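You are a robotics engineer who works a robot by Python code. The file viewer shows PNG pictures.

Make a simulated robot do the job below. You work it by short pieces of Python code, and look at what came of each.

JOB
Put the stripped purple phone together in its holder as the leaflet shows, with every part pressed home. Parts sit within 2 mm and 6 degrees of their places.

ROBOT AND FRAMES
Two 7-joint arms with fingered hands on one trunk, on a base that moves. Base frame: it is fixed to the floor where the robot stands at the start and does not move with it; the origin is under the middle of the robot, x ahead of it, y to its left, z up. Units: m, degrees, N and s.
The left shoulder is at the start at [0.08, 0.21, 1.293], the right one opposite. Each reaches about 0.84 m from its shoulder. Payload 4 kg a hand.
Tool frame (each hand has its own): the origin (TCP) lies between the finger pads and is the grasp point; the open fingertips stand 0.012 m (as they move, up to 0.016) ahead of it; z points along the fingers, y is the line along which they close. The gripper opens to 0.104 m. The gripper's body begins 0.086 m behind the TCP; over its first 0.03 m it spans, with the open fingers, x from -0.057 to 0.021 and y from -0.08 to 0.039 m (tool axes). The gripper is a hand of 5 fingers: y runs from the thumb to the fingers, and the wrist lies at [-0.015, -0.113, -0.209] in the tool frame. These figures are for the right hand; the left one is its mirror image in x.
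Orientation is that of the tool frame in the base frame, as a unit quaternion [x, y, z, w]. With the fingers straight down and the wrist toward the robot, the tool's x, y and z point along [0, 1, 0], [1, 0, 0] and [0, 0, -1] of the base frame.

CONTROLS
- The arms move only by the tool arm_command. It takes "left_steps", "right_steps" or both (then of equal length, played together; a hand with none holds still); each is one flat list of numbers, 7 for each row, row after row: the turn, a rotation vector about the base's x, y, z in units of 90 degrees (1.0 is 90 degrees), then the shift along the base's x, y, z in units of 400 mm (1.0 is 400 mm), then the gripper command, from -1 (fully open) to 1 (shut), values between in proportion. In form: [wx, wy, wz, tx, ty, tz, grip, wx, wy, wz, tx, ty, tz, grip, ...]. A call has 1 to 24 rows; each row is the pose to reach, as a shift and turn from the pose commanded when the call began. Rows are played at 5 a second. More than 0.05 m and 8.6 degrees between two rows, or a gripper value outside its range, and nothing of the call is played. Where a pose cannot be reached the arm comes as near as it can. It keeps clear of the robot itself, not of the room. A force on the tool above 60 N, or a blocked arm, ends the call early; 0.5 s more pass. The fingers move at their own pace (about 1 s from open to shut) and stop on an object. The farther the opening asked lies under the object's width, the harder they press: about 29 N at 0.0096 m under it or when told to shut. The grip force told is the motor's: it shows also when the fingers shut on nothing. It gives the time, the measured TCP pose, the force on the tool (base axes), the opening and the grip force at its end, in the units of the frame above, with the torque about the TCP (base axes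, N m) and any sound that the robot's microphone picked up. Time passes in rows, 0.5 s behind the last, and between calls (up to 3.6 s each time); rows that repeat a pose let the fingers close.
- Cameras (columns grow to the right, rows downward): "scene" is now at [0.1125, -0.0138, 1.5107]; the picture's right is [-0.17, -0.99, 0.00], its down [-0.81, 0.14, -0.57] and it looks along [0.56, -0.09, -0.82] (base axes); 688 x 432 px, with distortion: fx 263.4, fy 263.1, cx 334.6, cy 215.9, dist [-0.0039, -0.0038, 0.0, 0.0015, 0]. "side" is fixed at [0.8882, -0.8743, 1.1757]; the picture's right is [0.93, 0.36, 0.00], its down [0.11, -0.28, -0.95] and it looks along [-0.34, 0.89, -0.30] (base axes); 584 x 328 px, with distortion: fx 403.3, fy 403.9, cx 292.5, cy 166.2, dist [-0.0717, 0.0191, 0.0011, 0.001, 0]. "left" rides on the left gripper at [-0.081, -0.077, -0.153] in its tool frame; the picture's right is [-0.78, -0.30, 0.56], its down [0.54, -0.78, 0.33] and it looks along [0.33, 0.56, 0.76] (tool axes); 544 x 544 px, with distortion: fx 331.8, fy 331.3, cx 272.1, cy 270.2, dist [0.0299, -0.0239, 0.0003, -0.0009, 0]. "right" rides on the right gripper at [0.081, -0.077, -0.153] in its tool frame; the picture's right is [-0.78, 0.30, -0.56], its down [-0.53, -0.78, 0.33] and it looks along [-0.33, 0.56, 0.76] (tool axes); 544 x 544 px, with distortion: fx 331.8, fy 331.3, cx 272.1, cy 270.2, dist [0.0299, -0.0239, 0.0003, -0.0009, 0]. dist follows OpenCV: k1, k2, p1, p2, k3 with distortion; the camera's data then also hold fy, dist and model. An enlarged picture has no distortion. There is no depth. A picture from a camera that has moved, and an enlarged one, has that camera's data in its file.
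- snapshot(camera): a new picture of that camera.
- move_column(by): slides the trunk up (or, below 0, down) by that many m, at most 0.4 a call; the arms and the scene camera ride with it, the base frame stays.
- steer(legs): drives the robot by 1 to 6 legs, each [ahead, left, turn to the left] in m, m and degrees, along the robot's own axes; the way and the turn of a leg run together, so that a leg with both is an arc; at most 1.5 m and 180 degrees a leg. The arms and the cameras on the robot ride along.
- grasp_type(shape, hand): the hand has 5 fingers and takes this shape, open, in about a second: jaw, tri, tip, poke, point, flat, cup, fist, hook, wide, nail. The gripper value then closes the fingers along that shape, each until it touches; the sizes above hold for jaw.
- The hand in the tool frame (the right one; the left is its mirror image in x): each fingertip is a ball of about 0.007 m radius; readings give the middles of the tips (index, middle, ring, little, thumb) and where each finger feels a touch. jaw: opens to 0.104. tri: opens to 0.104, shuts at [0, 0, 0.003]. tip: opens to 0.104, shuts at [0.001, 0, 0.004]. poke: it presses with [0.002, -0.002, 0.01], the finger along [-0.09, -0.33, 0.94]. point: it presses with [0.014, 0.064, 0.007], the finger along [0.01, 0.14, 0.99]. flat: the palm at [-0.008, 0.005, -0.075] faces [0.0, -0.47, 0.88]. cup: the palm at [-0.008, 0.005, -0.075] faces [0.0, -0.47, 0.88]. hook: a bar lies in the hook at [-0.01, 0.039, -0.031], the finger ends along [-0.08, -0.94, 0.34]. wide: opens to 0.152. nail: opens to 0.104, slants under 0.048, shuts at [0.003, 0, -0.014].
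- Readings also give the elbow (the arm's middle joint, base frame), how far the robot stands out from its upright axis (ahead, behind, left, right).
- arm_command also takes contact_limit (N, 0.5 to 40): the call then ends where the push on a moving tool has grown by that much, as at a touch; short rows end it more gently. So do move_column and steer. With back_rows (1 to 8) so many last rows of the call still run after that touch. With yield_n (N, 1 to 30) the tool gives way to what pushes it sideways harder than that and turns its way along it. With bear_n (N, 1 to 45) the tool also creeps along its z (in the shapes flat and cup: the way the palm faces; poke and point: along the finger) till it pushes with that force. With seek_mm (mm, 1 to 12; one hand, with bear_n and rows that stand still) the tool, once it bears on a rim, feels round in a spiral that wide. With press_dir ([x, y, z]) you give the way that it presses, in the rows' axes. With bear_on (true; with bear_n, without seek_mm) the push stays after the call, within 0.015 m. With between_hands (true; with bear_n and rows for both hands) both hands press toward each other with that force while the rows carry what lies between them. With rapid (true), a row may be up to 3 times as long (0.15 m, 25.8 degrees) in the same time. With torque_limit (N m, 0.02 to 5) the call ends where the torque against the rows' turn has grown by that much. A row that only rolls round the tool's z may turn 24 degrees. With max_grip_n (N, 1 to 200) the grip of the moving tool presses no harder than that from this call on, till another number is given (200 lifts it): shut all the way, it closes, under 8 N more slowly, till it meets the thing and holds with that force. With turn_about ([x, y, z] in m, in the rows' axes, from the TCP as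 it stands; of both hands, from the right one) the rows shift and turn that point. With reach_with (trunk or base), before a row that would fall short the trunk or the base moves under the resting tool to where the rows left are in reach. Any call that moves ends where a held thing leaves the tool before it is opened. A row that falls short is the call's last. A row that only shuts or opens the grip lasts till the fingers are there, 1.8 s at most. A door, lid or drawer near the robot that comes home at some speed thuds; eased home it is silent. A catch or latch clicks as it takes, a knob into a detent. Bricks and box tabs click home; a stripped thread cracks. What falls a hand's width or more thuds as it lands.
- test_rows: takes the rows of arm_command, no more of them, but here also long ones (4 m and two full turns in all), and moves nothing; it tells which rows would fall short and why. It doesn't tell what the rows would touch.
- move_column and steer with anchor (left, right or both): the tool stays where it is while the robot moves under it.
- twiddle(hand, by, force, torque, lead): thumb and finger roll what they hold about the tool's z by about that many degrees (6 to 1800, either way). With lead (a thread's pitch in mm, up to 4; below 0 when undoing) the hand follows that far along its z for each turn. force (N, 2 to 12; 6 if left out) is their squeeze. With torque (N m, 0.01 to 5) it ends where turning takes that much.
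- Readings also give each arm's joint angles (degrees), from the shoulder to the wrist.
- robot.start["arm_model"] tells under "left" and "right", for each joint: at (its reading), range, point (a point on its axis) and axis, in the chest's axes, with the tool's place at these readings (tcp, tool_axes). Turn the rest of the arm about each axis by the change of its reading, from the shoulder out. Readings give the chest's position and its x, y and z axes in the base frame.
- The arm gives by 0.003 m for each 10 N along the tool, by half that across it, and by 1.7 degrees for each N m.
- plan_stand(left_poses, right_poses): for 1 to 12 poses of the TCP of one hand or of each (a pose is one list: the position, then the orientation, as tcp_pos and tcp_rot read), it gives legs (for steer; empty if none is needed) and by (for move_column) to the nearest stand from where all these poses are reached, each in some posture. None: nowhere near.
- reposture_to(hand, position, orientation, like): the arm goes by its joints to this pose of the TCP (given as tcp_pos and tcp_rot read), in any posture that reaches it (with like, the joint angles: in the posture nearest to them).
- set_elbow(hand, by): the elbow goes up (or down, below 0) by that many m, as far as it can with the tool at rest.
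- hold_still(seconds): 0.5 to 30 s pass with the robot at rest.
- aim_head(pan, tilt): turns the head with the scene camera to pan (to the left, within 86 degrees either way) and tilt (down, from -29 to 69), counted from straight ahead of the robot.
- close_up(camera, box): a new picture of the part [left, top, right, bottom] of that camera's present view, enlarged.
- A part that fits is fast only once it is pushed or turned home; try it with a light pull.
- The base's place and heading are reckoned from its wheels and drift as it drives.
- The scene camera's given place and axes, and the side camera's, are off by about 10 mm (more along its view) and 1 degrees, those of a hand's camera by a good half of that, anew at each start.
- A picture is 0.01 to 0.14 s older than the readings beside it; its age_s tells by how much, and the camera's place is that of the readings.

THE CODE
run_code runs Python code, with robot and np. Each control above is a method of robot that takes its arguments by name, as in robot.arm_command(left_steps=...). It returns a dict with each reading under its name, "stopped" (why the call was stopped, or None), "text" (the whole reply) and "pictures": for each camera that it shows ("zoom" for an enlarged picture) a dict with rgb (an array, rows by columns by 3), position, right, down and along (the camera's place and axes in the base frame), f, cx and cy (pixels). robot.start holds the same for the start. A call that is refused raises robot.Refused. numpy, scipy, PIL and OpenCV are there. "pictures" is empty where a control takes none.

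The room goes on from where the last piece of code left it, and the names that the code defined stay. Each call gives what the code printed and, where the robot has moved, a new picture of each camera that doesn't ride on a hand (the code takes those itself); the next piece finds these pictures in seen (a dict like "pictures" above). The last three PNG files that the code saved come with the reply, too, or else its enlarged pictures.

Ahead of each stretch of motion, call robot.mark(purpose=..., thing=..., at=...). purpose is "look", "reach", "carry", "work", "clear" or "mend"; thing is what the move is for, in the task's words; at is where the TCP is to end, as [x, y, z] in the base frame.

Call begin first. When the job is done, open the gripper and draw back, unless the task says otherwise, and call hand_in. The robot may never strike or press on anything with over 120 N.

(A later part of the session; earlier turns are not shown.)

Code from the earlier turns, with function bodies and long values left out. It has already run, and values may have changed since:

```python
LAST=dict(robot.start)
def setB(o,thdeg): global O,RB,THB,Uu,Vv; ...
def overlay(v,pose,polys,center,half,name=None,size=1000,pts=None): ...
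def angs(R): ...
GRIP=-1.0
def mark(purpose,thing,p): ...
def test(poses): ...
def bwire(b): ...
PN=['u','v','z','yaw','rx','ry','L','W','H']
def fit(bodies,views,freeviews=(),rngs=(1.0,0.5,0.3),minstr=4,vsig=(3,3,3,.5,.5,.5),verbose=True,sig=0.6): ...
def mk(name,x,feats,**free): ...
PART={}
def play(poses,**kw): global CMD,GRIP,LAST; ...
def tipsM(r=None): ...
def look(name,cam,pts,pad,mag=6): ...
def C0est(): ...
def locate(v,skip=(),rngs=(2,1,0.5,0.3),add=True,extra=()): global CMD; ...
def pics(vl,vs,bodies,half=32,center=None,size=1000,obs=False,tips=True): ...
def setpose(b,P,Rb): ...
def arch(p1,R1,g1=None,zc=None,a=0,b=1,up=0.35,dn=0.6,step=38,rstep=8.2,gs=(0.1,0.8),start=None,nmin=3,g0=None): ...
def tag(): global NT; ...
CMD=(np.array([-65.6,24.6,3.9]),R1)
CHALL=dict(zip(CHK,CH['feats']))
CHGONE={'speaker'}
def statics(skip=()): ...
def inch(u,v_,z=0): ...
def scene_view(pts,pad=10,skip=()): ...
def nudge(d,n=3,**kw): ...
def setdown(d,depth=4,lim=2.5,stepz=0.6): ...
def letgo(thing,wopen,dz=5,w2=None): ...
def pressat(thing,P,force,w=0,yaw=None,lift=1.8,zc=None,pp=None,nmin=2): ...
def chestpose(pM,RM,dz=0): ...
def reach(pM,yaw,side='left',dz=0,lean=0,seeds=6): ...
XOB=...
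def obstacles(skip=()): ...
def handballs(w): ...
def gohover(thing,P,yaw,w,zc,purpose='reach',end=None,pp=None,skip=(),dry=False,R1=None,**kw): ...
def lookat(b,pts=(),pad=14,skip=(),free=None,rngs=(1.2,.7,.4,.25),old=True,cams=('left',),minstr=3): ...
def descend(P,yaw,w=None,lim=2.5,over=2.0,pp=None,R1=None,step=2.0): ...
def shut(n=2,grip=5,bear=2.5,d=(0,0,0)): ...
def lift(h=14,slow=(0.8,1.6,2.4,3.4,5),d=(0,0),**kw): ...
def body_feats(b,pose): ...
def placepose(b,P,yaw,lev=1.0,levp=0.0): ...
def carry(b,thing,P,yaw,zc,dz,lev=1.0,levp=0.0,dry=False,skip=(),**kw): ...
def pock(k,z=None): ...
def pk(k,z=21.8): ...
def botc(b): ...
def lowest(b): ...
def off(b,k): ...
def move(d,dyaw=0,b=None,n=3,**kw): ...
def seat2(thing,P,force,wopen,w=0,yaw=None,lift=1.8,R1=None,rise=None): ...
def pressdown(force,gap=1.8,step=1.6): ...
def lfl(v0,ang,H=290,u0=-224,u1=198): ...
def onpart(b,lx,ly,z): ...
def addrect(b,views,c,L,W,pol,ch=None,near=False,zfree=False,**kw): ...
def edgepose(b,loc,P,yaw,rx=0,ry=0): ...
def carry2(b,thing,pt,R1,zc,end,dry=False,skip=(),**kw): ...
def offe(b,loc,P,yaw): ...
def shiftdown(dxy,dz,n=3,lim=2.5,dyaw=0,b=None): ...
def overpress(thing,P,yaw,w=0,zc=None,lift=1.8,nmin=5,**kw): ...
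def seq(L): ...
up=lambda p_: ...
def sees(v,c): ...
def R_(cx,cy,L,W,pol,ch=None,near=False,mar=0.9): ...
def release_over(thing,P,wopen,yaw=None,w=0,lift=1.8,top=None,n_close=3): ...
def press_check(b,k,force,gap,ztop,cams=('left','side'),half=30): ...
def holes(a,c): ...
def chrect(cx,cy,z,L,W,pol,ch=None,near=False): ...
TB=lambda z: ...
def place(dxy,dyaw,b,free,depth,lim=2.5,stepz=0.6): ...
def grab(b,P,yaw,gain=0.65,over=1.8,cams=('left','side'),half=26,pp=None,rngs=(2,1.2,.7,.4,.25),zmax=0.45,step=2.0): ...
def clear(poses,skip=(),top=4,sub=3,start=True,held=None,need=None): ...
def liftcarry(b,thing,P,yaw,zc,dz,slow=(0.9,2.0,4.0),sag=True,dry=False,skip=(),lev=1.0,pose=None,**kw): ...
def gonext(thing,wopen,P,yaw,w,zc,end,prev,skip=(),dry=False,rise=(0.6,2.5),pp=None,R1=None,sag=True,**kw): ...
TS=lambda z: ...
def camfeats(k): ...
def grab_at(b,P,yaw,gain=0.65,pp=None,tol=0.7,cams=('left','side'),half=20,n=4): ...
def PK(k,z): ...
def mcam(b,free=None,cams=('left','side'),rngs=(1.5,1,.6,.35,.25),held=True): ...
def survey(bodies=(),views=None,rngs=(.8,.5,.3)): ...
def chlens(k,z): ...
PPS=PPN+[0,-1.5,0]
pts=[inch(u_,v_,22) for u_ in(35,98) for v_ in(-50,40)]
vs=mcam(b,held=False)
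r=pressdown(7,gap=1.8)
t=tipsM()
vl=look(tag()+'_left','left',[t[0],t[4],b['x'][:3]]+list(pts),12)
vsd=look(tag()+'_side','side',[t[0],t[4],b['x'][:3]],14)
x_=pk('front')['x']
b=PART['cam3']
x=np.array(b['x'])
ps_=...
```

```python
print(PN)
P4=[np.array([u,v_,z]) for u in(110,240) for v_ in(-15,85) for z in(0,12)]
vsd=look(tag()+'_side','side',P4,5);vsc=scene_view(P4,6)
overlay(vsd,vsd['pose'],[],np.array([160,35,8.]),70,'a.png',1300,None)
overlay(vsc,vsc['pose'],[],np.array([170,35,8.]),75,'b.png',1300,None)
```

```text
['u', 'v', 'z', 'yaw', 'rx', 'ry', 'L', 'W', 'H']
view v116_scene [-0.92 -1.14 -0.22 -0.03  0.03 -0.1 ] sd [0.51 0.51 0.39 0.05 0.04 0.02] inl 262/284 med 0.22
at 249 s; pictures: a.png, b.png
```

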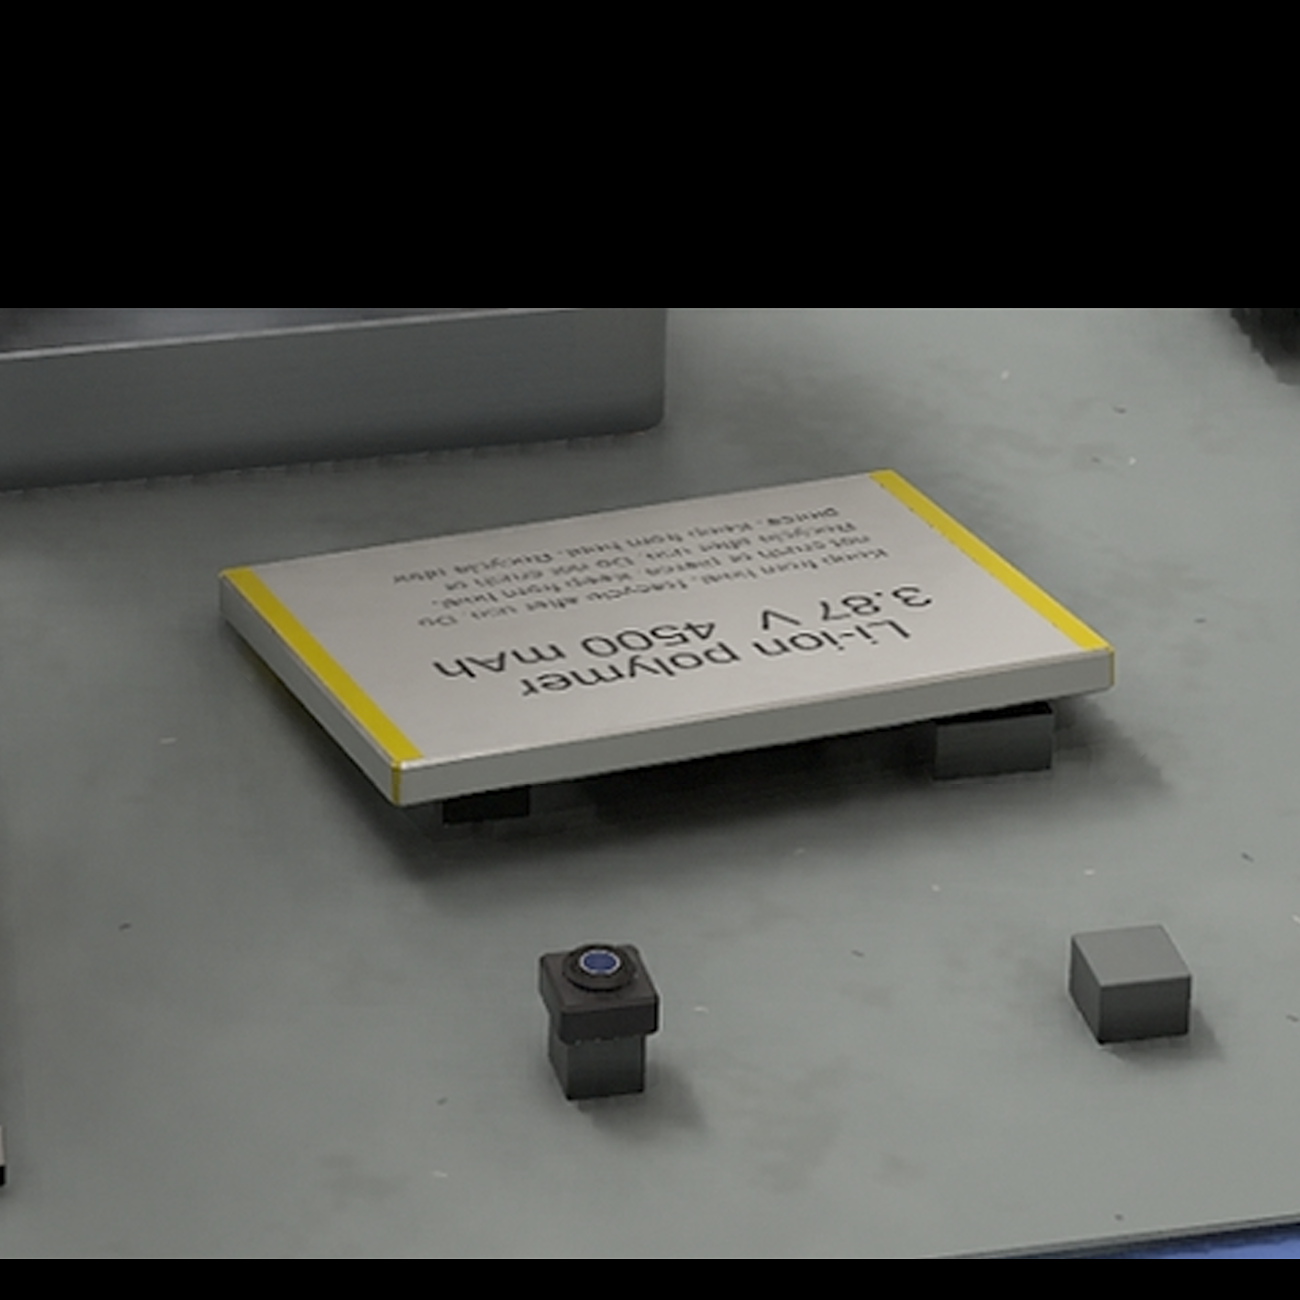

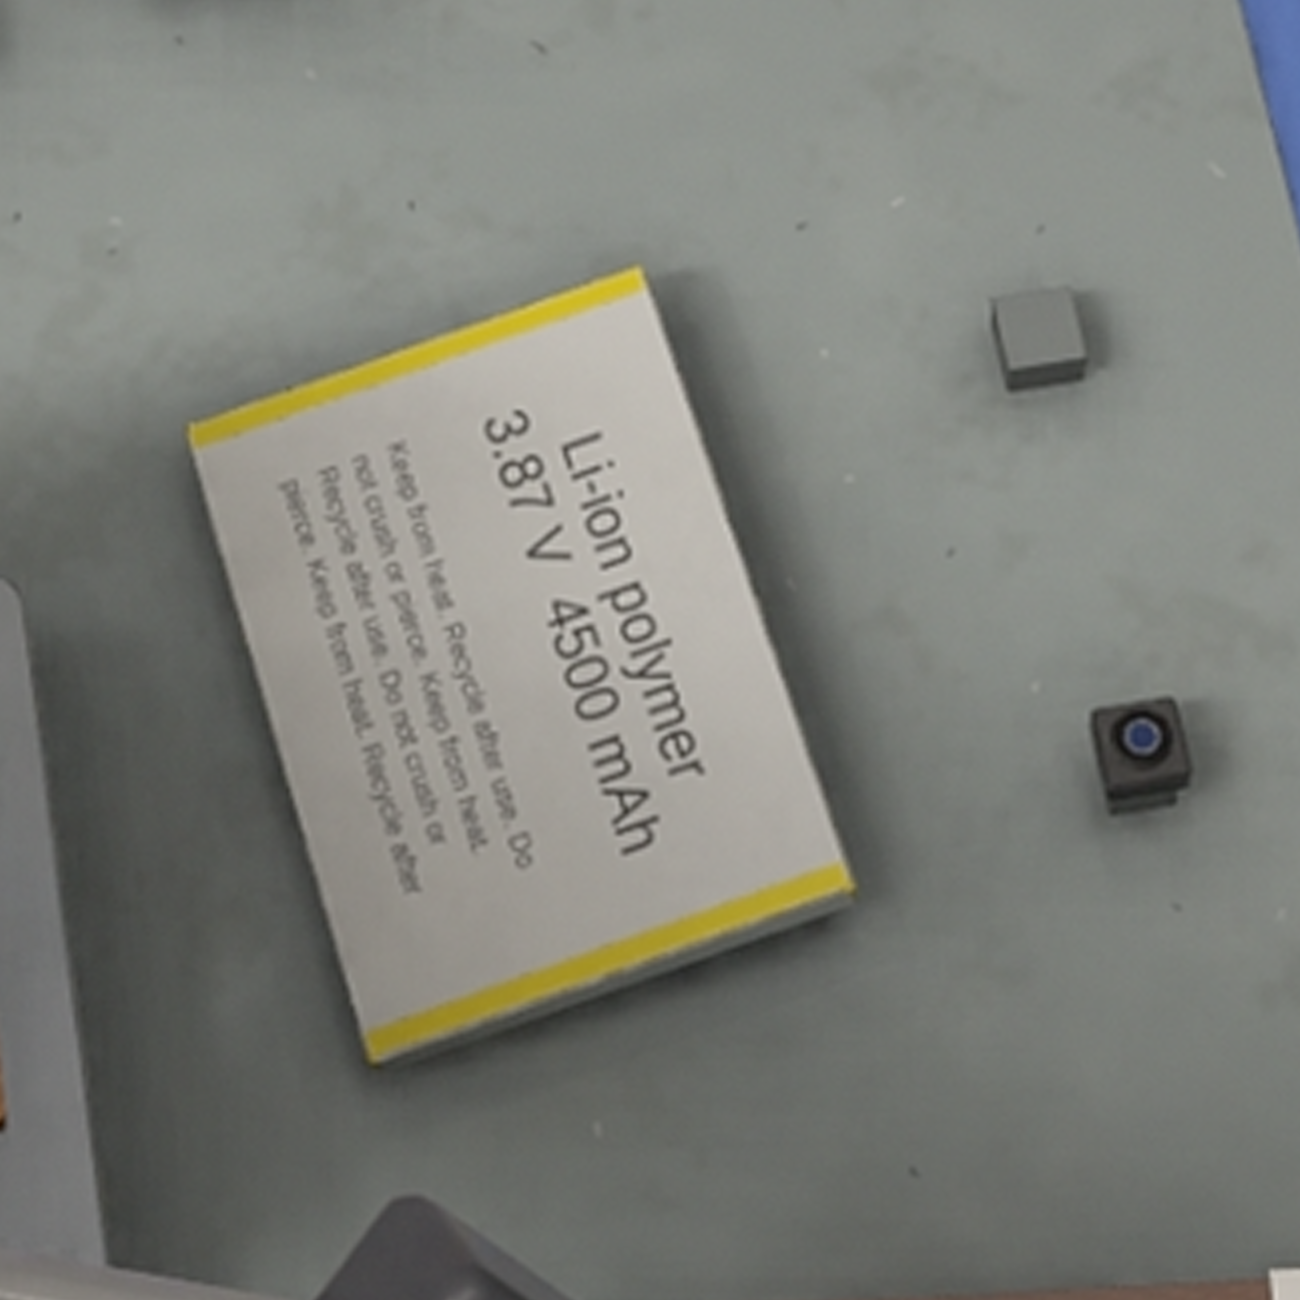

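```python
def tri2(pairs):
    A=np.zeros((3,3));c=np.zeros(3);R_s=[]
    for v,(px,py) in pairs:
        nc,sc,size=v['last_ov'];n=nc+(np.array([px,py])-size/2)/sc;p,R=v['pose'];d_=R@np.r_[n,1];d_/=np.linalg.norm(d_);M_=np.eye(3)-np.outer(d_,d_);A+=M_;c+=M_@p;R_s.append((p,M_))
    X=np.linalg.solve(A,c);return X,[np.linalg.norm(M_@(X-p)) for p,M_ in R_s]
C4=[tri2([(vsd,a),(vsc,c)]) for a,c in (((886,469),(188,425)),((1115,650),(640,266)),((396,766),(855,888)),((218,572),(373,1062)))]
for X,e in C4: print(np.round(X,1),np.round(e,2))
```

```text
[121.3  73.7   4.7] [0.28 0.28]
[176.9  81.4  12.6] [0.16 0.16]
[187.3   0.5  14.2] [0.14 0.14]
[131.3  -6.8   5.7] [0.08 0.08]
at 249 s; pictures: none, as the robot has not moved
```

```python
Xs=np.array([X for X,e in C4]);c=Xs.mean(0);ex=(Xs[2]+Xs[3]-Xs[0]-Xs[1]);ex/=np.linalg.norm(ex);ey=(Xs[1]+Xs[2]-Xs[0]-Xs[3]);ey-=ex*(ex@ey);ey/=np.linalg.norm(ey)
YEL=[.5,.5,-1]
bat=mk('battery',[0,0,0,0,0,0,82,58,5],[('sil',dict(pol=0,mar=3,step=2,nobot=True))],u=1,v=1,z=1,yaw=2,rx=2,ry=2,L=1,W=1)
setpose(bat,c,np.c_[ex,ey,np.cross(ex,ey)]);print(np.round(bat['x'],2))
def stripe(s,xin): return ('rect',dict(c=np.array([0,0,0.]),L=2*xin,W=56,pol=-1,ch=YEL,sides='lr',step=1.5,mar=2))
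bat['feats']=[('sil',dict(pol=0,mar=3,step=2,sides='bt')),stripe(1,37.7)]
bat['free']=dict(u=1,v=1,z=1,yaw=2,rx=2,ry=2,W=1,H=1)
fit([bat],[vsd,vsc],rngs=(1.5,1,.6,.4),minstr=3)
d_=mk('s',list(bat['x'][:6])+[75.4,56,0],[('top',dict(pol=-1,ch=YEL,sides='lr',step=1.5,mar=2))],u=1,v=1,L=2);fit([d_],[vsd,vsc],rngs=(1,.6,.4),minstr=3)
d2=mk('s',list(bat['x'][:6])+[81.5,56,0],[('top',dict(pol=1,ch=YEL,sides='lr',step=1.5,mar=2))],u=1,v=1,L=2);fit([d2],[vsd,vsc],rngs=(1,.6,.4),minstr=3)
overlay(vsd,vsd['pose'],bwire(bat),np.array([155,37,8.]),55,'a.png',1300,None)
overlay(vsc,vsc['pose'],bwire(bat),np.array([155,37,8.]),55,'b.png',1300,None)
```

```text
[154.19  37.21   9.31 -82.66   8.29  -0.92  82.    58.     5.  ]
battery  [153.91  37.5    9.34 -82.55   8.68  -1.36  82.    57.16   4.53] sd [0.03 0.05 0.06 0.07 0.11 0.04 0.07 0.12] v115_side:147/0.20 v116_scene:148/0.12
s        [152.68  37.17   9.34 -82.55   8.68  -1.36  75.18  56.     0.  ] sd [0.52 0.13 0.05] v115_side:70/0.09 v116_scene:70/0.09
s        [152.35  37.09   9.34 -82.55   8.68  -1.36  81.26  56.     0.  ] sd [0.54 0.13 0.05] v115_side:69/0.17 v116_scene:70/0.22
at 249 s; pictures: a.png, b.png
```

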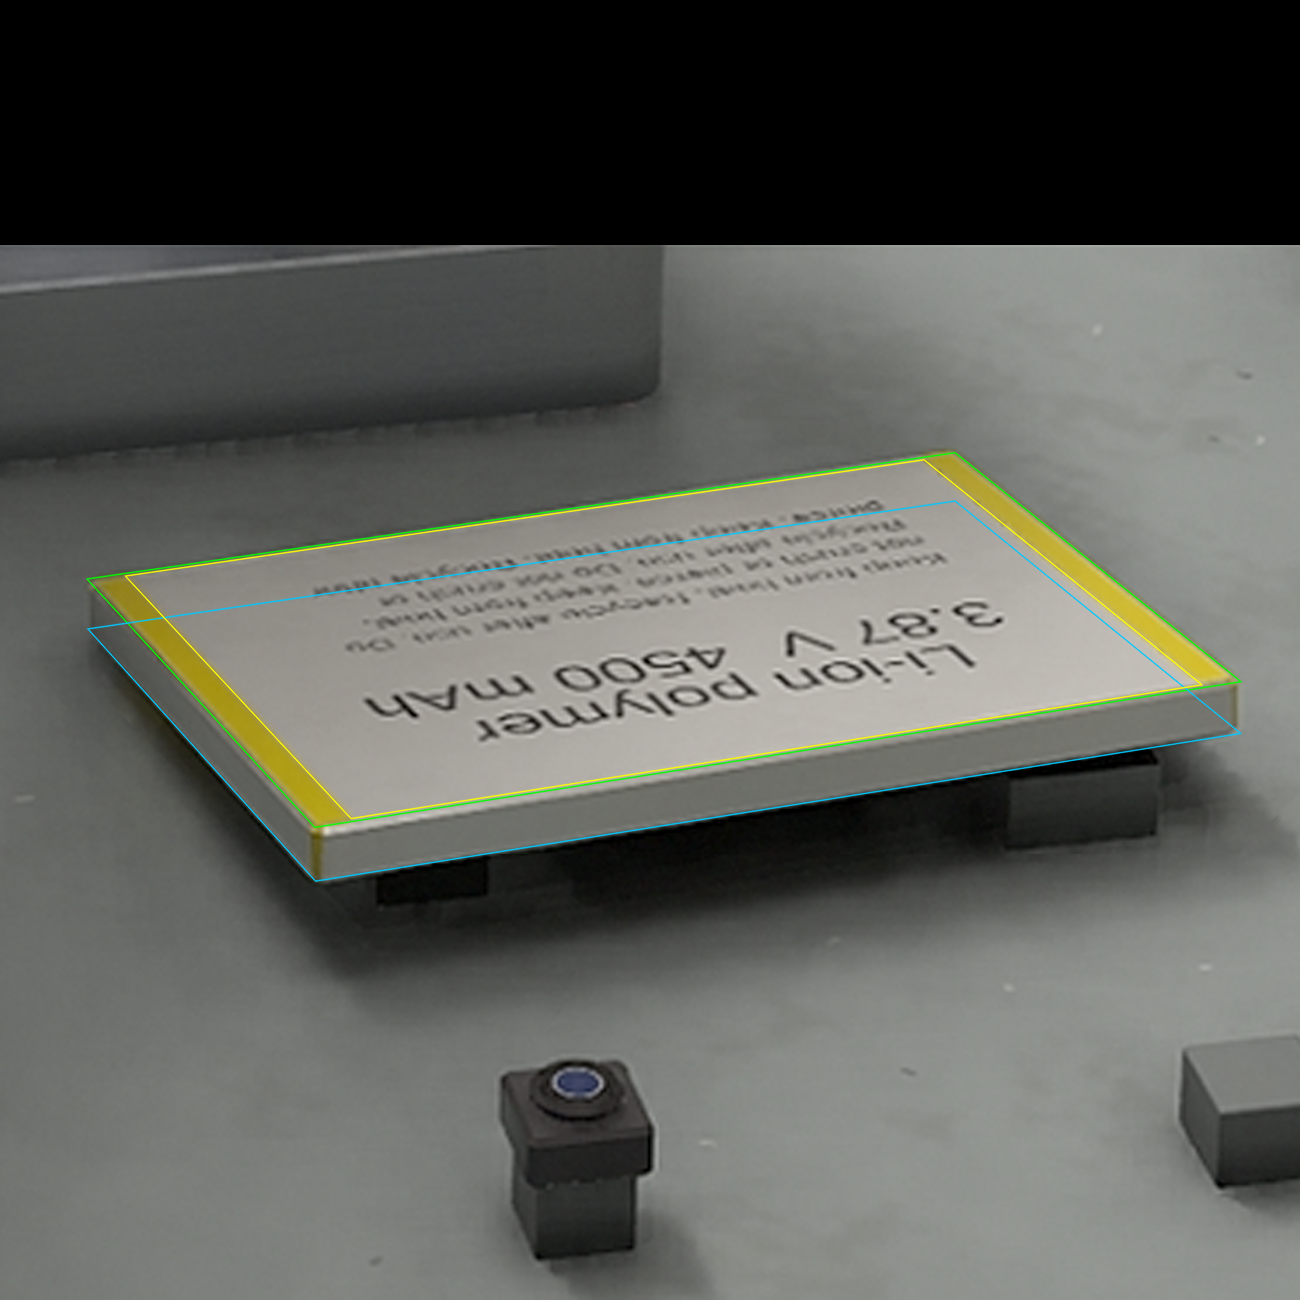

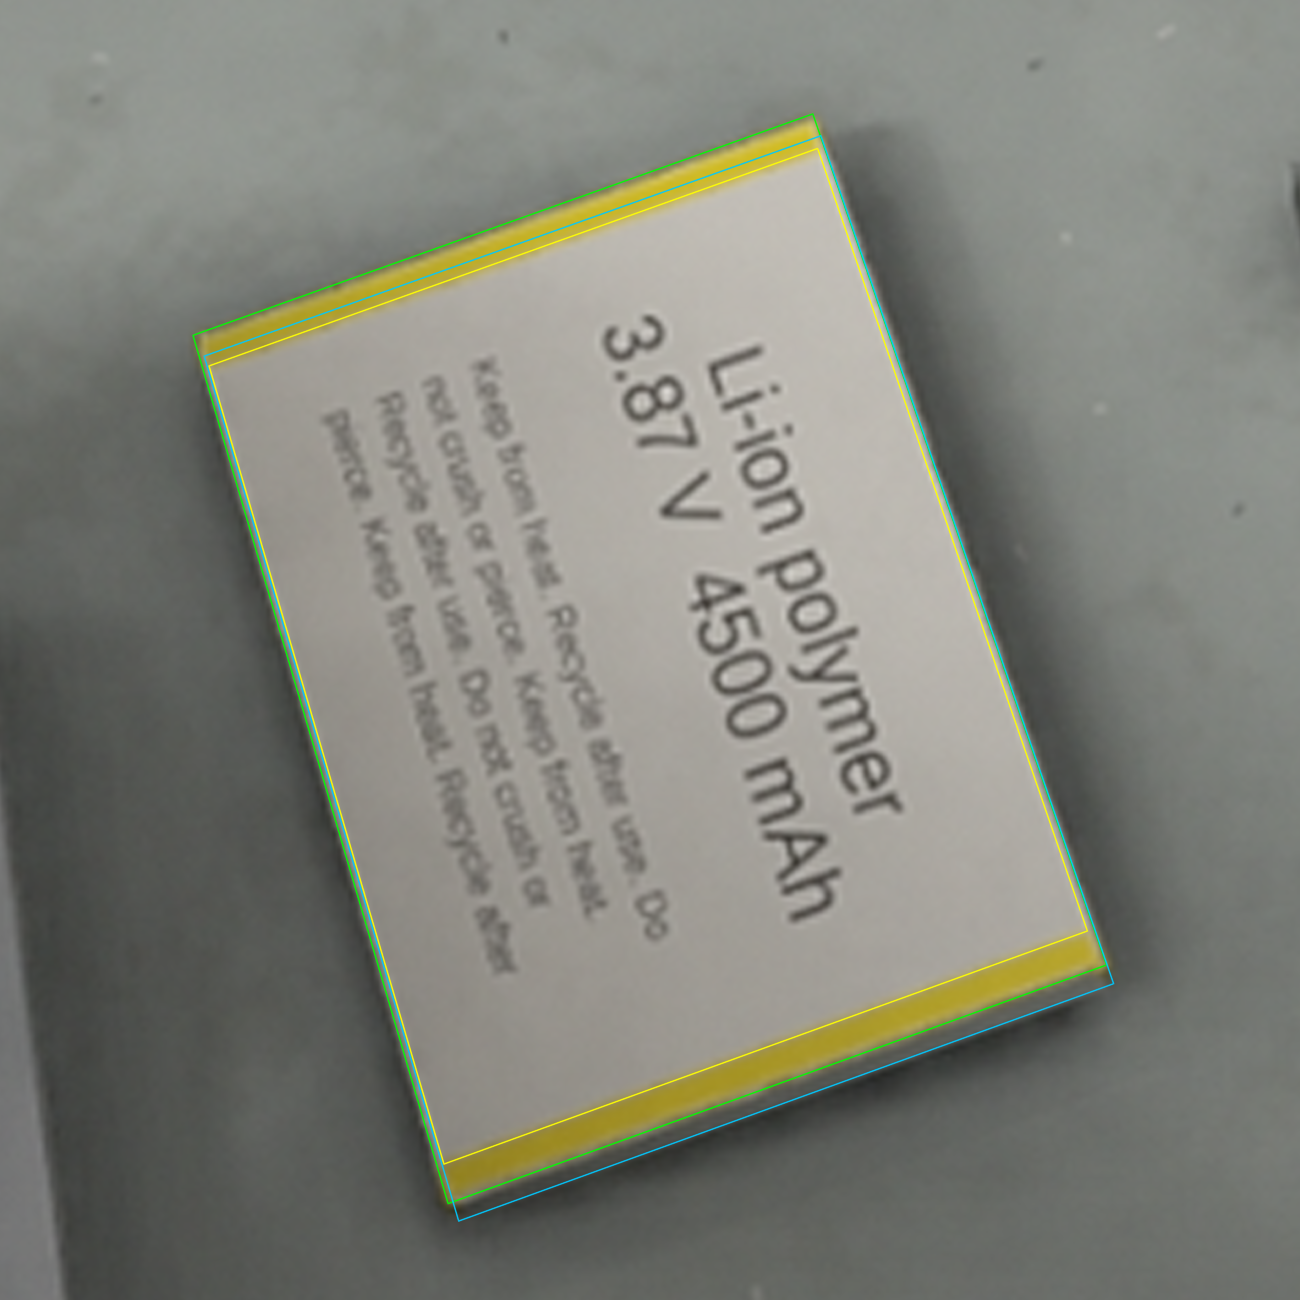

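```python
bat['feats']=[('sil',dict(pol=0,mar=3,step=2,sides='bt')),stripe(1,37.6),('rect',dict(c=np.array([0,0,0.]),L=81.3,W=56,pol=1,ch=YEL,sides='lr',step=1.5,mar=2))]
PART['battery']=bat;XOB['battery']=(154,37.5,-82.5,82,58,0,14.5)
b=PART['cam3'];b['feats']=camfeats('cam3') if len(b['feats'])<4 else b['feats'];x=np.array(b['x'])
r=gonext('small black camera',0,[x[0],x[1],x[2]+6],0,13.2,45,[x[0],x[1],x[2]-1.5],'front camera',pp=PPS,rise=(2.5,))
pts=[np.array(p_) for p_ in ((125,0,5),(120,76,5),(178,84,13),(230,75,5),(235,0,0))]
t=tipsM();tg=tag();vl=look(tg+'_left','left',[t[0],t[4],x[:3]]+pts,10);vsd=look(tg+'_side','side',[t[0]+[0,0,10],t[4]+[0,0,10],x[:3]],22)
locate(vl,skip=['cam3']);vsd['occ']=vl['occ']
ft=b['feats'];b['feats']=ft[:3];b['free']=dict(u=1,v=1,z=.3);fit([b],[vl,vsd],rngs=(1.5,1,.6,.35),minstr=2);b['feats']=ft
b['free']=dict(u=.3,v=.3,z=.3,yaw=3);fit([b],[vl,vsd],rngs=(.6,.4,.3),minstr=1.5)
pics(vl,vsd,[b],half=20);print('nails',np.round(CMD[0]+CMD[1]@PPS,2))
```

```text
clear: cam3 9.0(thumb@6.0), rest_cam3 13.0(idx@6.0), pK 23.9(idx@6.0), frontL 24.8(thumb@0.0), frontP 26.0(thumb@0.0)  n=7
t=251.8 stop: None | tcp [218.8   14.21  11.8 ] ang [ 0.18 -0.14 -0.16] F [ 0.2 -1.2  0.1] w 13.1 gf 0.0 idx [ -3.2  14.  -14.2] th [ -1.7 -13.9 -14.7]
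   > left joints allow a turn about the tool's z of: [180.0, -100.0]
    err [-1.52 -0.29  1.  ] [-0.16 -0.14  0.18]
view v117_left [ 0.81  0.08  0.24  0.06  0.06 -0.04] sd [0.25 0.45 0.46 0.11 0.11 0.09] inl 65/71 med 0.17
   true tcp [219.3   14.    12.73] [ 0.27 -0.03 -0.17]  read-true [-0.5   0.2  -0.94] [-0.08 -0.11  0.01]
cam3     [222.93  12.84  11.11   0.     0.     0.    10.    10.     4.1 ] sd [0.04 0.03 0.07] v117_left:43/1.04 v117_side:32/0.25
cam3     [222.74  12.92  11.08  -0.23   0.     0.    10.    10.     4.1 ] sd [0.03 0.03 0.06 0.26] v117_left:78/0.63 v117_side:47/0.39
nails [221.9   12.53  19.04]
at 252 s; pictures: scene, side, a.png, b.png
```

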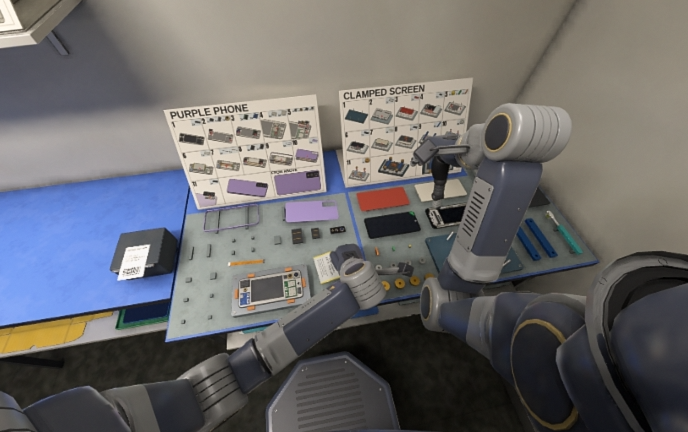

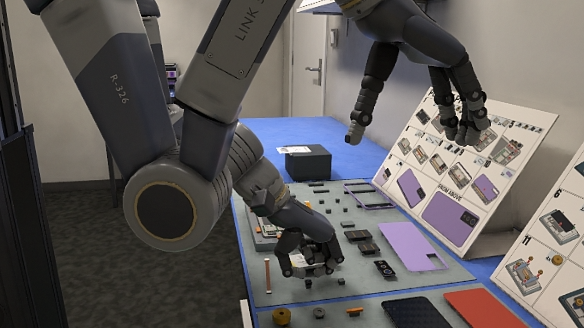

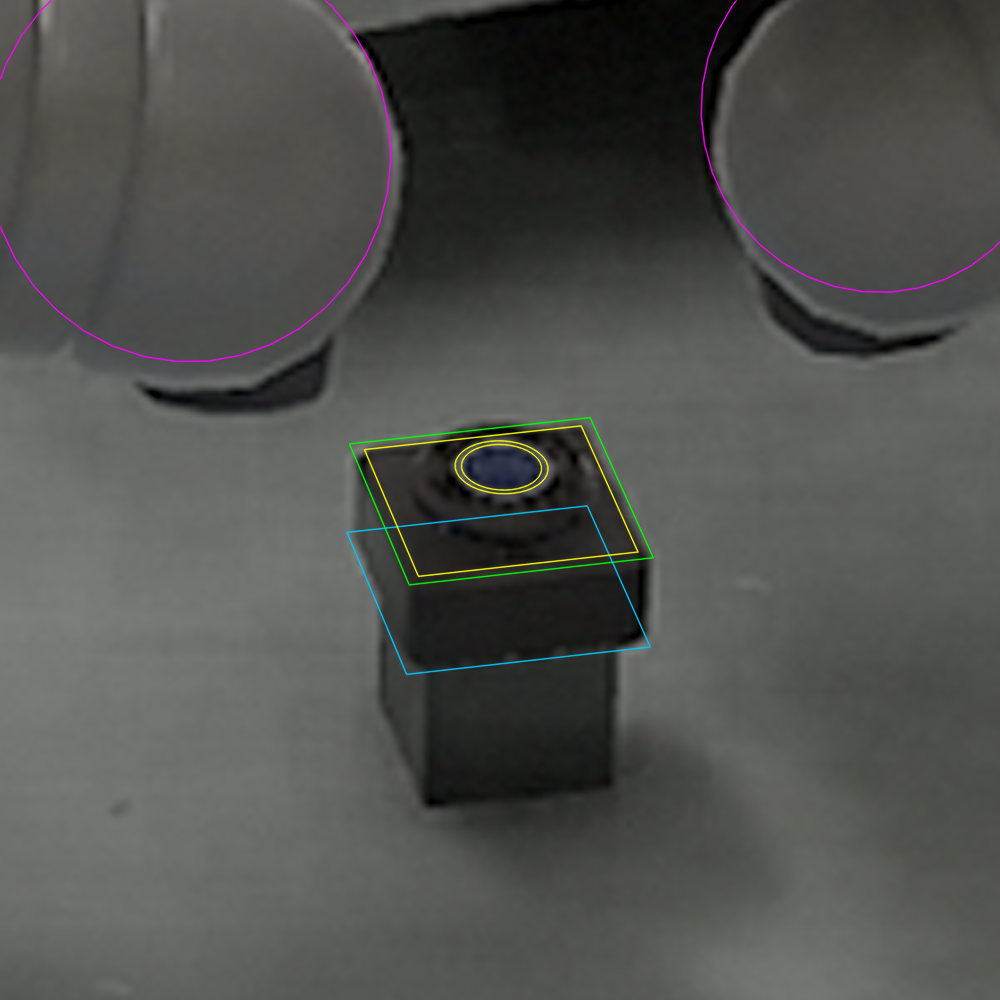

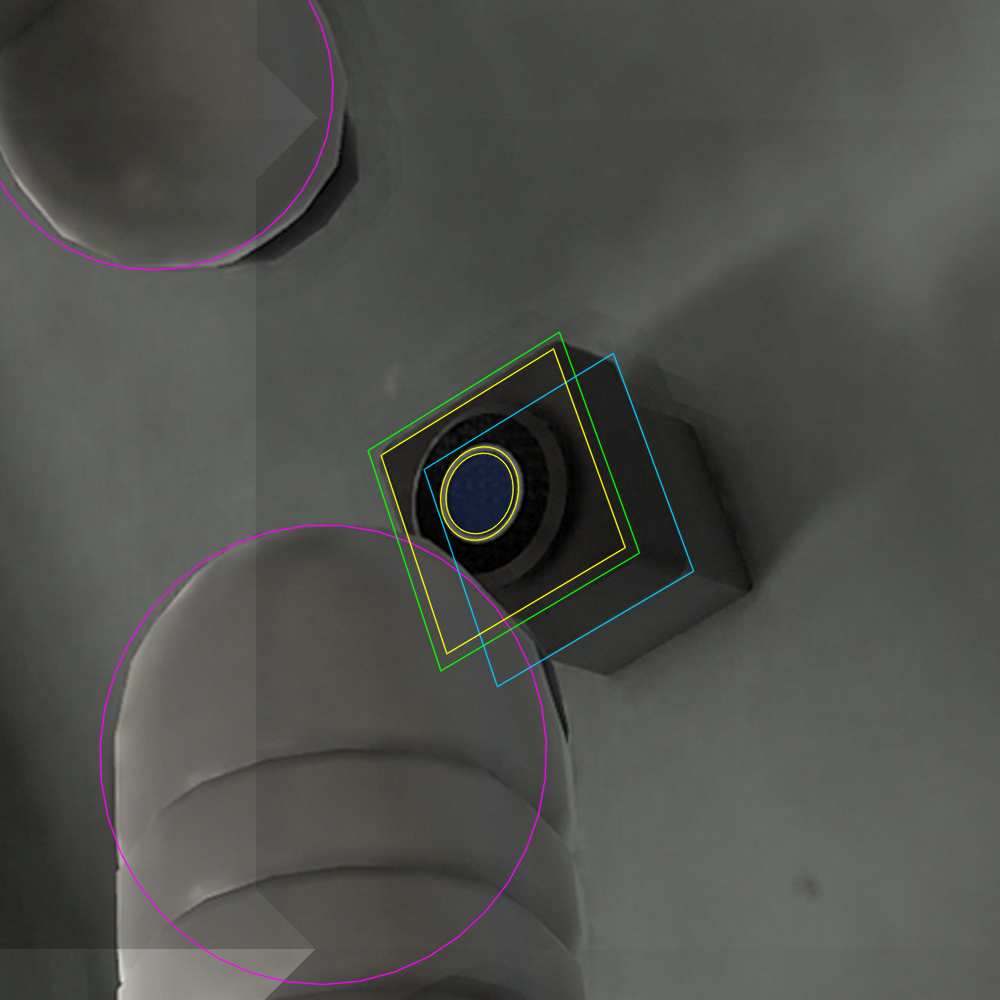

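```python
x=np.array(b['x']);b['wgrip']=4.5
vs=grab_at(b,np.array([x[0],x[1],x[2]-1.4]),0,gain=0.6,pp=PPS)
```

```text
cmd [ 0.5   0.25 -9.35]
t=253.1 stop: None | tcp [221.21  13.68   2.  ] ang [-0.38 -0.1  -0.32] F [-0.4 -1.3  0.5] w 13.1 gf 0.1 idx [ -3.2  14.  -14.2] th [ -1.7 -13.9 -14.7]
   > left joints allow a turn about the tool's z of: [170.0, -90.0]
    err [ 1.41 -0.57 -1.38] [-0.32 -0.1  -0.38]
view v118_left [-0.37  0.95  0.56 -0.03 -0.02 -0.04] sd [0.35 0.4  0.34 0.09 0.1  0.09] inl 40/47 med 0.24
   true tcp [221.02  14.42   2.18] [-0.36 -0.11 -0.35]  read-true [ 0.2  -0.74 -0.18] [-0.03  0.01  0.03]
   nails off by [ 0.86  0.02 -1.19]
t=254.7 stop: None | tcp [220.85  13.68   4.1 ] ang [-0.38 -0.1  -0.32] F [ 0.2  1.1 -0.6] w 5.4 gf 4.7 idx [ -3.8   8.7 -13.1] th [ -3.6 -12.  -14.8]
   > left_touch: [[0.0011, 0.0029, -0.0079], -, -, -, [0.0004, -0.0067, -0.0076]]
   > left joints allow a turn about the tool's z of: [170.0, -90.0]
    err [-0.16 -0.74  0.73] [ 0.03  0.01 -0.03]
view v119_left [ 0.04  0.41  0.06 -0.06 -0.05 -0.06] sd [0.37 0.38 0.34 0.08 0.1  0.09] inl 50/56 med 0.16
   true tcp [220.38  14.37   4.12] [-0.43 -0.14 -0.31]  read-true [ 0.48 -0.69 -0.02] [ 0.04  0.05 -0.01]
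cam3     [222.6   13.24  11.53  -2.39   0.     0.    10.    10.     4.1 ] sd [0.04 0.04 0.37 0.06] v119_left:26/0.26 v119_side:38/0.32
   in hand [-2.25 -1.15 -7.4 ]
at 255 s; pictures: scene, side, a.png, b.png
```

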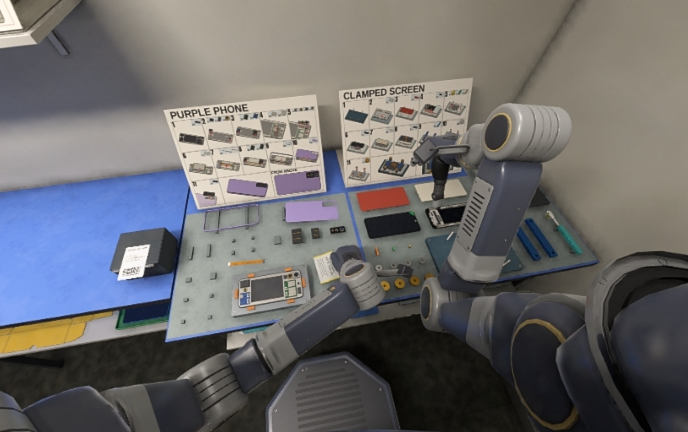

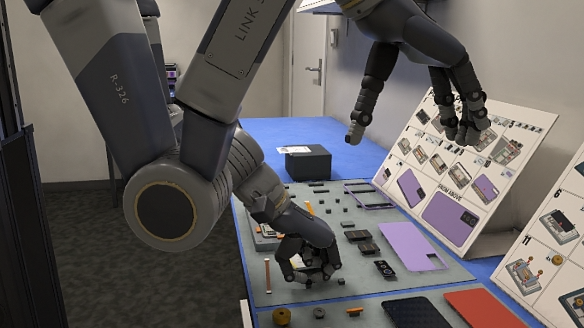

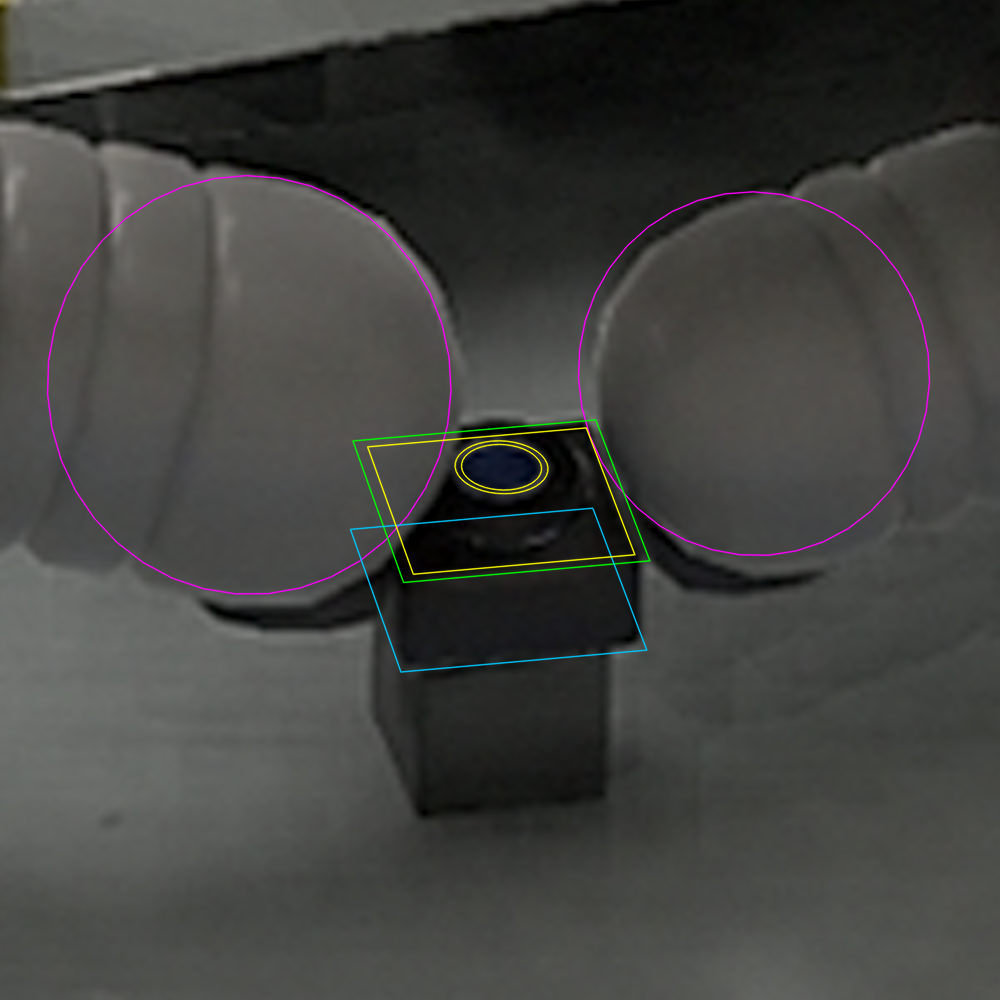

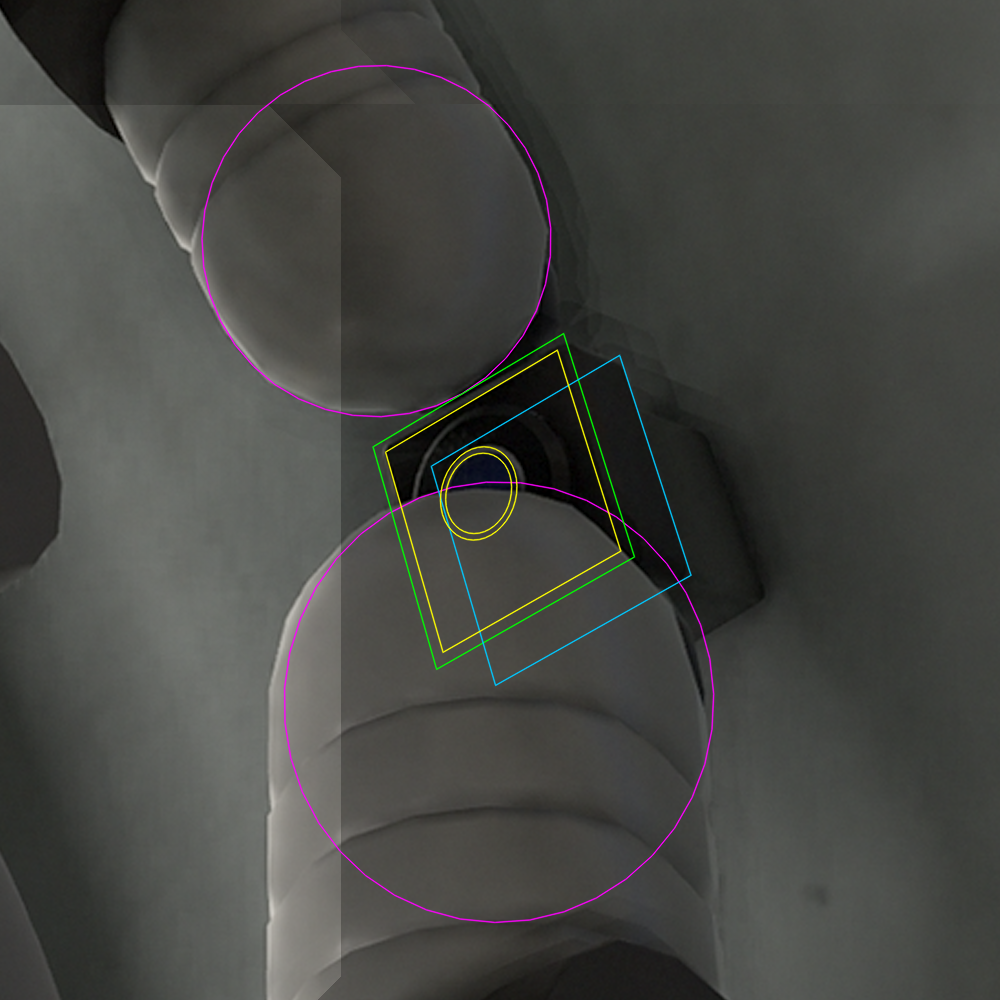

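```python
b['gone']=True
vsd,vsc=survey([])
for k in ('front','cam1','cam2'):
    pb=PART[k];x_=pk(k)['x'];pb['x'][:6]=[x_[0],x_[1],{'front':24.2}.get(k,25.3),x_[3],0,0];pb['feats']=camfeats(k)[:3];pb['free']=dict(u=.5,v=.5,z=.7);fit([pb],[vsd,vsc],rngs=(.8,.5,.3),minstr=2)
overlay(vsc,vsc['pose'],sum([bwire(PART[k]) for k in ('front','cam1','cam2')],[])+bwire(pk('cam3')),np.array([55,0,23.]),42,'a.png',1000,None)
x_=pk('cam3')['x'];print(np.round(x_,2))
r=liftcarry(b,'small black camera',[x_[0],x_[1],26.1],x_[3],38,4.2,sag=False,lev=0.0)
pts=[inch(u_,v_,22) for u_ in(15,85) for v_ in(-30,45)]
vs=mcam(b);d,dy=off(b,'cam3');pics(None if 0 else vs[0],None,[b,pk('cam3')],half=18);overlay(vs[1],vs[1]['pose'],bwire(b)+bwire(pk('cam3')),b['x'][:3],18,'c.png',1000);
```

```text
view v121_scene [ 1.33 -0.39 -0.13 -0.07  0.17 -0.02] sd [0.36 0.42 0.26 0.04 0.03 0.01] inl 1199/1228 med 0.12
chassis  [  0.33   0.09  21.85   0.03   0.     0.   160.6   72.6    0.  ] sd [0.03 0.02 0.02] v120_side:113/0.14 v121_scene:678/0.09
view v121_scene [-0.79 -0.35  0.07  0.02 -0.05 -0.02] sd [0.41 0.44 0.27 0.04 0.03 0.02] inl 1212/1229 med 0.12
front    [73.16 -0.85 24.11  0.03  0.    0.    9.    9.    3.6 ] sd [0.09 0.24 0.62] v121_scene:32/0.27
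cam1     [69.82 23.19 25.19  0.03  0.    0.   16.   16.    4.6 ] sd [0.09 0.26 0.6 ] v121_scene:32/0.30
cam2     [53.31 23.08 25.16  0.03  0.    0.   12.   12.    4.6 ] sd [0.1  0.25 0.6 ] v121_scene:32/0.28
[40.79 23.16 21.8   0.03  0.    0.   10.62 10.65  0.  ]
  to [38.5  24.23 22.9 ] [2. 0. 0.]
  clear: cam2P 1.2(part@7.0), cam2L 1.9(part@6.7), chassis 4.4(part@7.0), shSP 6.3(thumb@7.0), mainP 7.1(thumb@7.0), shBP 7.4(thumb@7.0)  n=8
Traceback (most recent call last):
  File "code164", line 7, in <module>
    r=liftcarry(b,'small black camera',[x_[0],x_[1],26.1],x_[3],38,4.2,sag=False,lev=0.0)
  File "code133", line 26, in liftcarry
    ps_=pre+arch(pt,R1,None,zc=zc,start=(pre[-1][0],Ra) if pre else None,**k);print('  to',np.round(pt,2),np.round(angs(R1),1));clear(ps_[len(pre):],skip=list(skip)+[b['name']],held=b,top=6,start=False)
                                                                                                                                ~~~~~^^^^^^^^^^^^^^^^^^^^^^^^^^^^^^^^^^^^^^^^^^^^^^^^^^^^^^^^^^^^^^^^^^^^^
  File "code133", line 20, in clear
    if not start and len(poses)>1 and m<(GUARD if need is None else need): raise RuntimeError('too close')
                                                                           ^^^^^^^^^^^^^^^^^^^^^^^^^^^^^^^
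RuntimeError: too close
at 255 s; pictures: a.png
```

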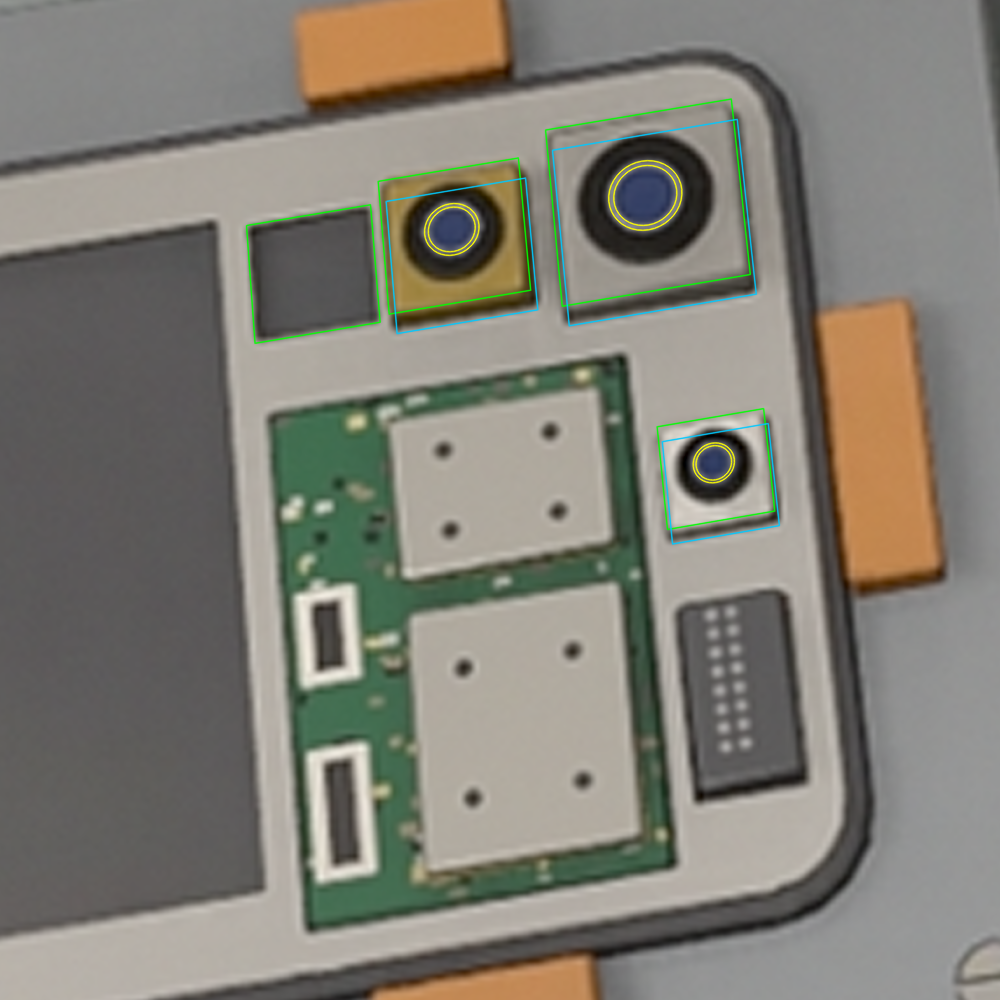

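```python
for k in ('cam1','cam2'):
    xx=pk(k)['x']
    for s_ in 'PL': o=list(XOB[k+s_]);o[0],o[1]=xx[0],xx[1];XOB[k+s_]=tuple(o)
r=liftcarry(b,'small black camera',[x_[0]-0.5,x_[1],26.1],x_[3],39,5.8,sag=False,lev=0.0,dn=0.78,b=0.9) if 0 else None
import functools
def liftcarry(bb,thing,P,yaw,zc,dz,slow=(0.9,2.0,4.0),sag=True,dry=False,skip=(),lev=1.0,pose=None,ak={}):
    F=RB.T@np.array(LAST['left_wrist_force']);p0,Ra=CMD;p0=p0-(F*[0.15,0.15,0.3] if sag else 0);pre=[(p0+[0,0,z_],Ra,GRIP) for z_ in slow]
    pt,R1=pose or placepose(bb,np.array(P,float)+[0,0,dz],yaw,lev,0);k=dict(a=0.08,b=0.95,up=0.25,dn=0.7,nmin=8);k.update(ak)
    ps_=pre+arch(pt,R1,None,zc=zc,start=(pre[-1][0],Ra) if pre else None,**k);print('  to',np.round(pt,2),np.round(angs(R1),1));clear(ps_[len(pre):],skip=list(skip)+[bb['name']],held=bb,top=6,start=False)
    if dry: test(ps_[-24:]);return ps_
    globals()['CMD']=(p0,Ra);mark('carry',thing,pt-[0,0,dz])
    if len(ps_)>24:
        n=len(ps_)-24;n=max(n,len(pre));r=play(ps_[:n])
        if r['stopped']: return r
        globals()['CMD']=ps_[n-1][:2];ps_=ps_[n:]
    return play(ps_)
r=liftcarry(b,'small black camera',[x_[0]-0.5,x_[1],26.1],x_[3],39,5.5,sag=False,lev=0.0,ak=dict(dn=0.75,b=0.88))
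pts=[inch(u_,v_,22) for u_ in(15,85) for v_ in(-30,45)]
vs=mcam(b);d,dy=off(b,'cam3');pics(vs[0],vs[1],[b,pk('cam3')],half=18)
```

```text
to [38.   24.23 24.2 ] [2. 0. 0.]
  clear: cam2P 3.0(part@8.0), cam2L 3.8(part@8.0), chassis 5.7(part@8.0), shSP 7.7(thumb@8.0), mainP 8.4(thumb@8.0), shBP 8.7(thumb@8.0)  n=9
t=257.4 stop: None | tcp [35.56 26.04 21.49] ang [1.82 0.01 0.14] F [ 0.1 -0.3  0.5] w 5.3 gf 5.0 idx [ -3.8   8.7 -13.1] th [ -3.6 -12.  -14.8]
   > left_touch: [[-0.0002, 0.0029, -0.0082], -, -, -, [-0.0004, -0.0074, -0.0074]]
   > left joints allow a turn about the tool's z of: [240.0, -170.0]
    err [-2.44  1.81 -2.71] [ 0.14  0.02 -0.17]
view v122_left [ 2.31  0.33  0.07 -0.15  0.24  0.04] sd [0.14 0.09 0.1  0.03 0.05 0.02] inl 379/494 med 0.41
   true tcp [37.15 25.32 21.74] [1.91 0.25 0.  ]  read-true [-1.58  0.71 -0.25] [-0.09 -0.24  0.14]
   chassis [ 0.34  0.1  21.85 -0.04]
cam3     [40.48 23.51 29.8  -0.15  0.25  0.25 10.   10.    4.1 ] sd [0.05 0.04 0.07] v122_left:30/0.63 v122_side:32/0.21
   in hand [-3.15 -1.86 -8.  ]
cam3     [40.27 23.59 29.78 -1.65  1.96  5.19 10.   10.    4.1 ] sd [0.03 0.03 0.06 0.28 0.37 0.31] v122_left:75/0.22 v122_side:47/0.14
   in hand [-2.95 -1.77 -7.98]
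   need [ 0.93 -0.63] dyaw 1.61 bottom z [25.98 26.32 25.08 25.42]
at 257 s; pictures: scene, side, a.png, b.png
```

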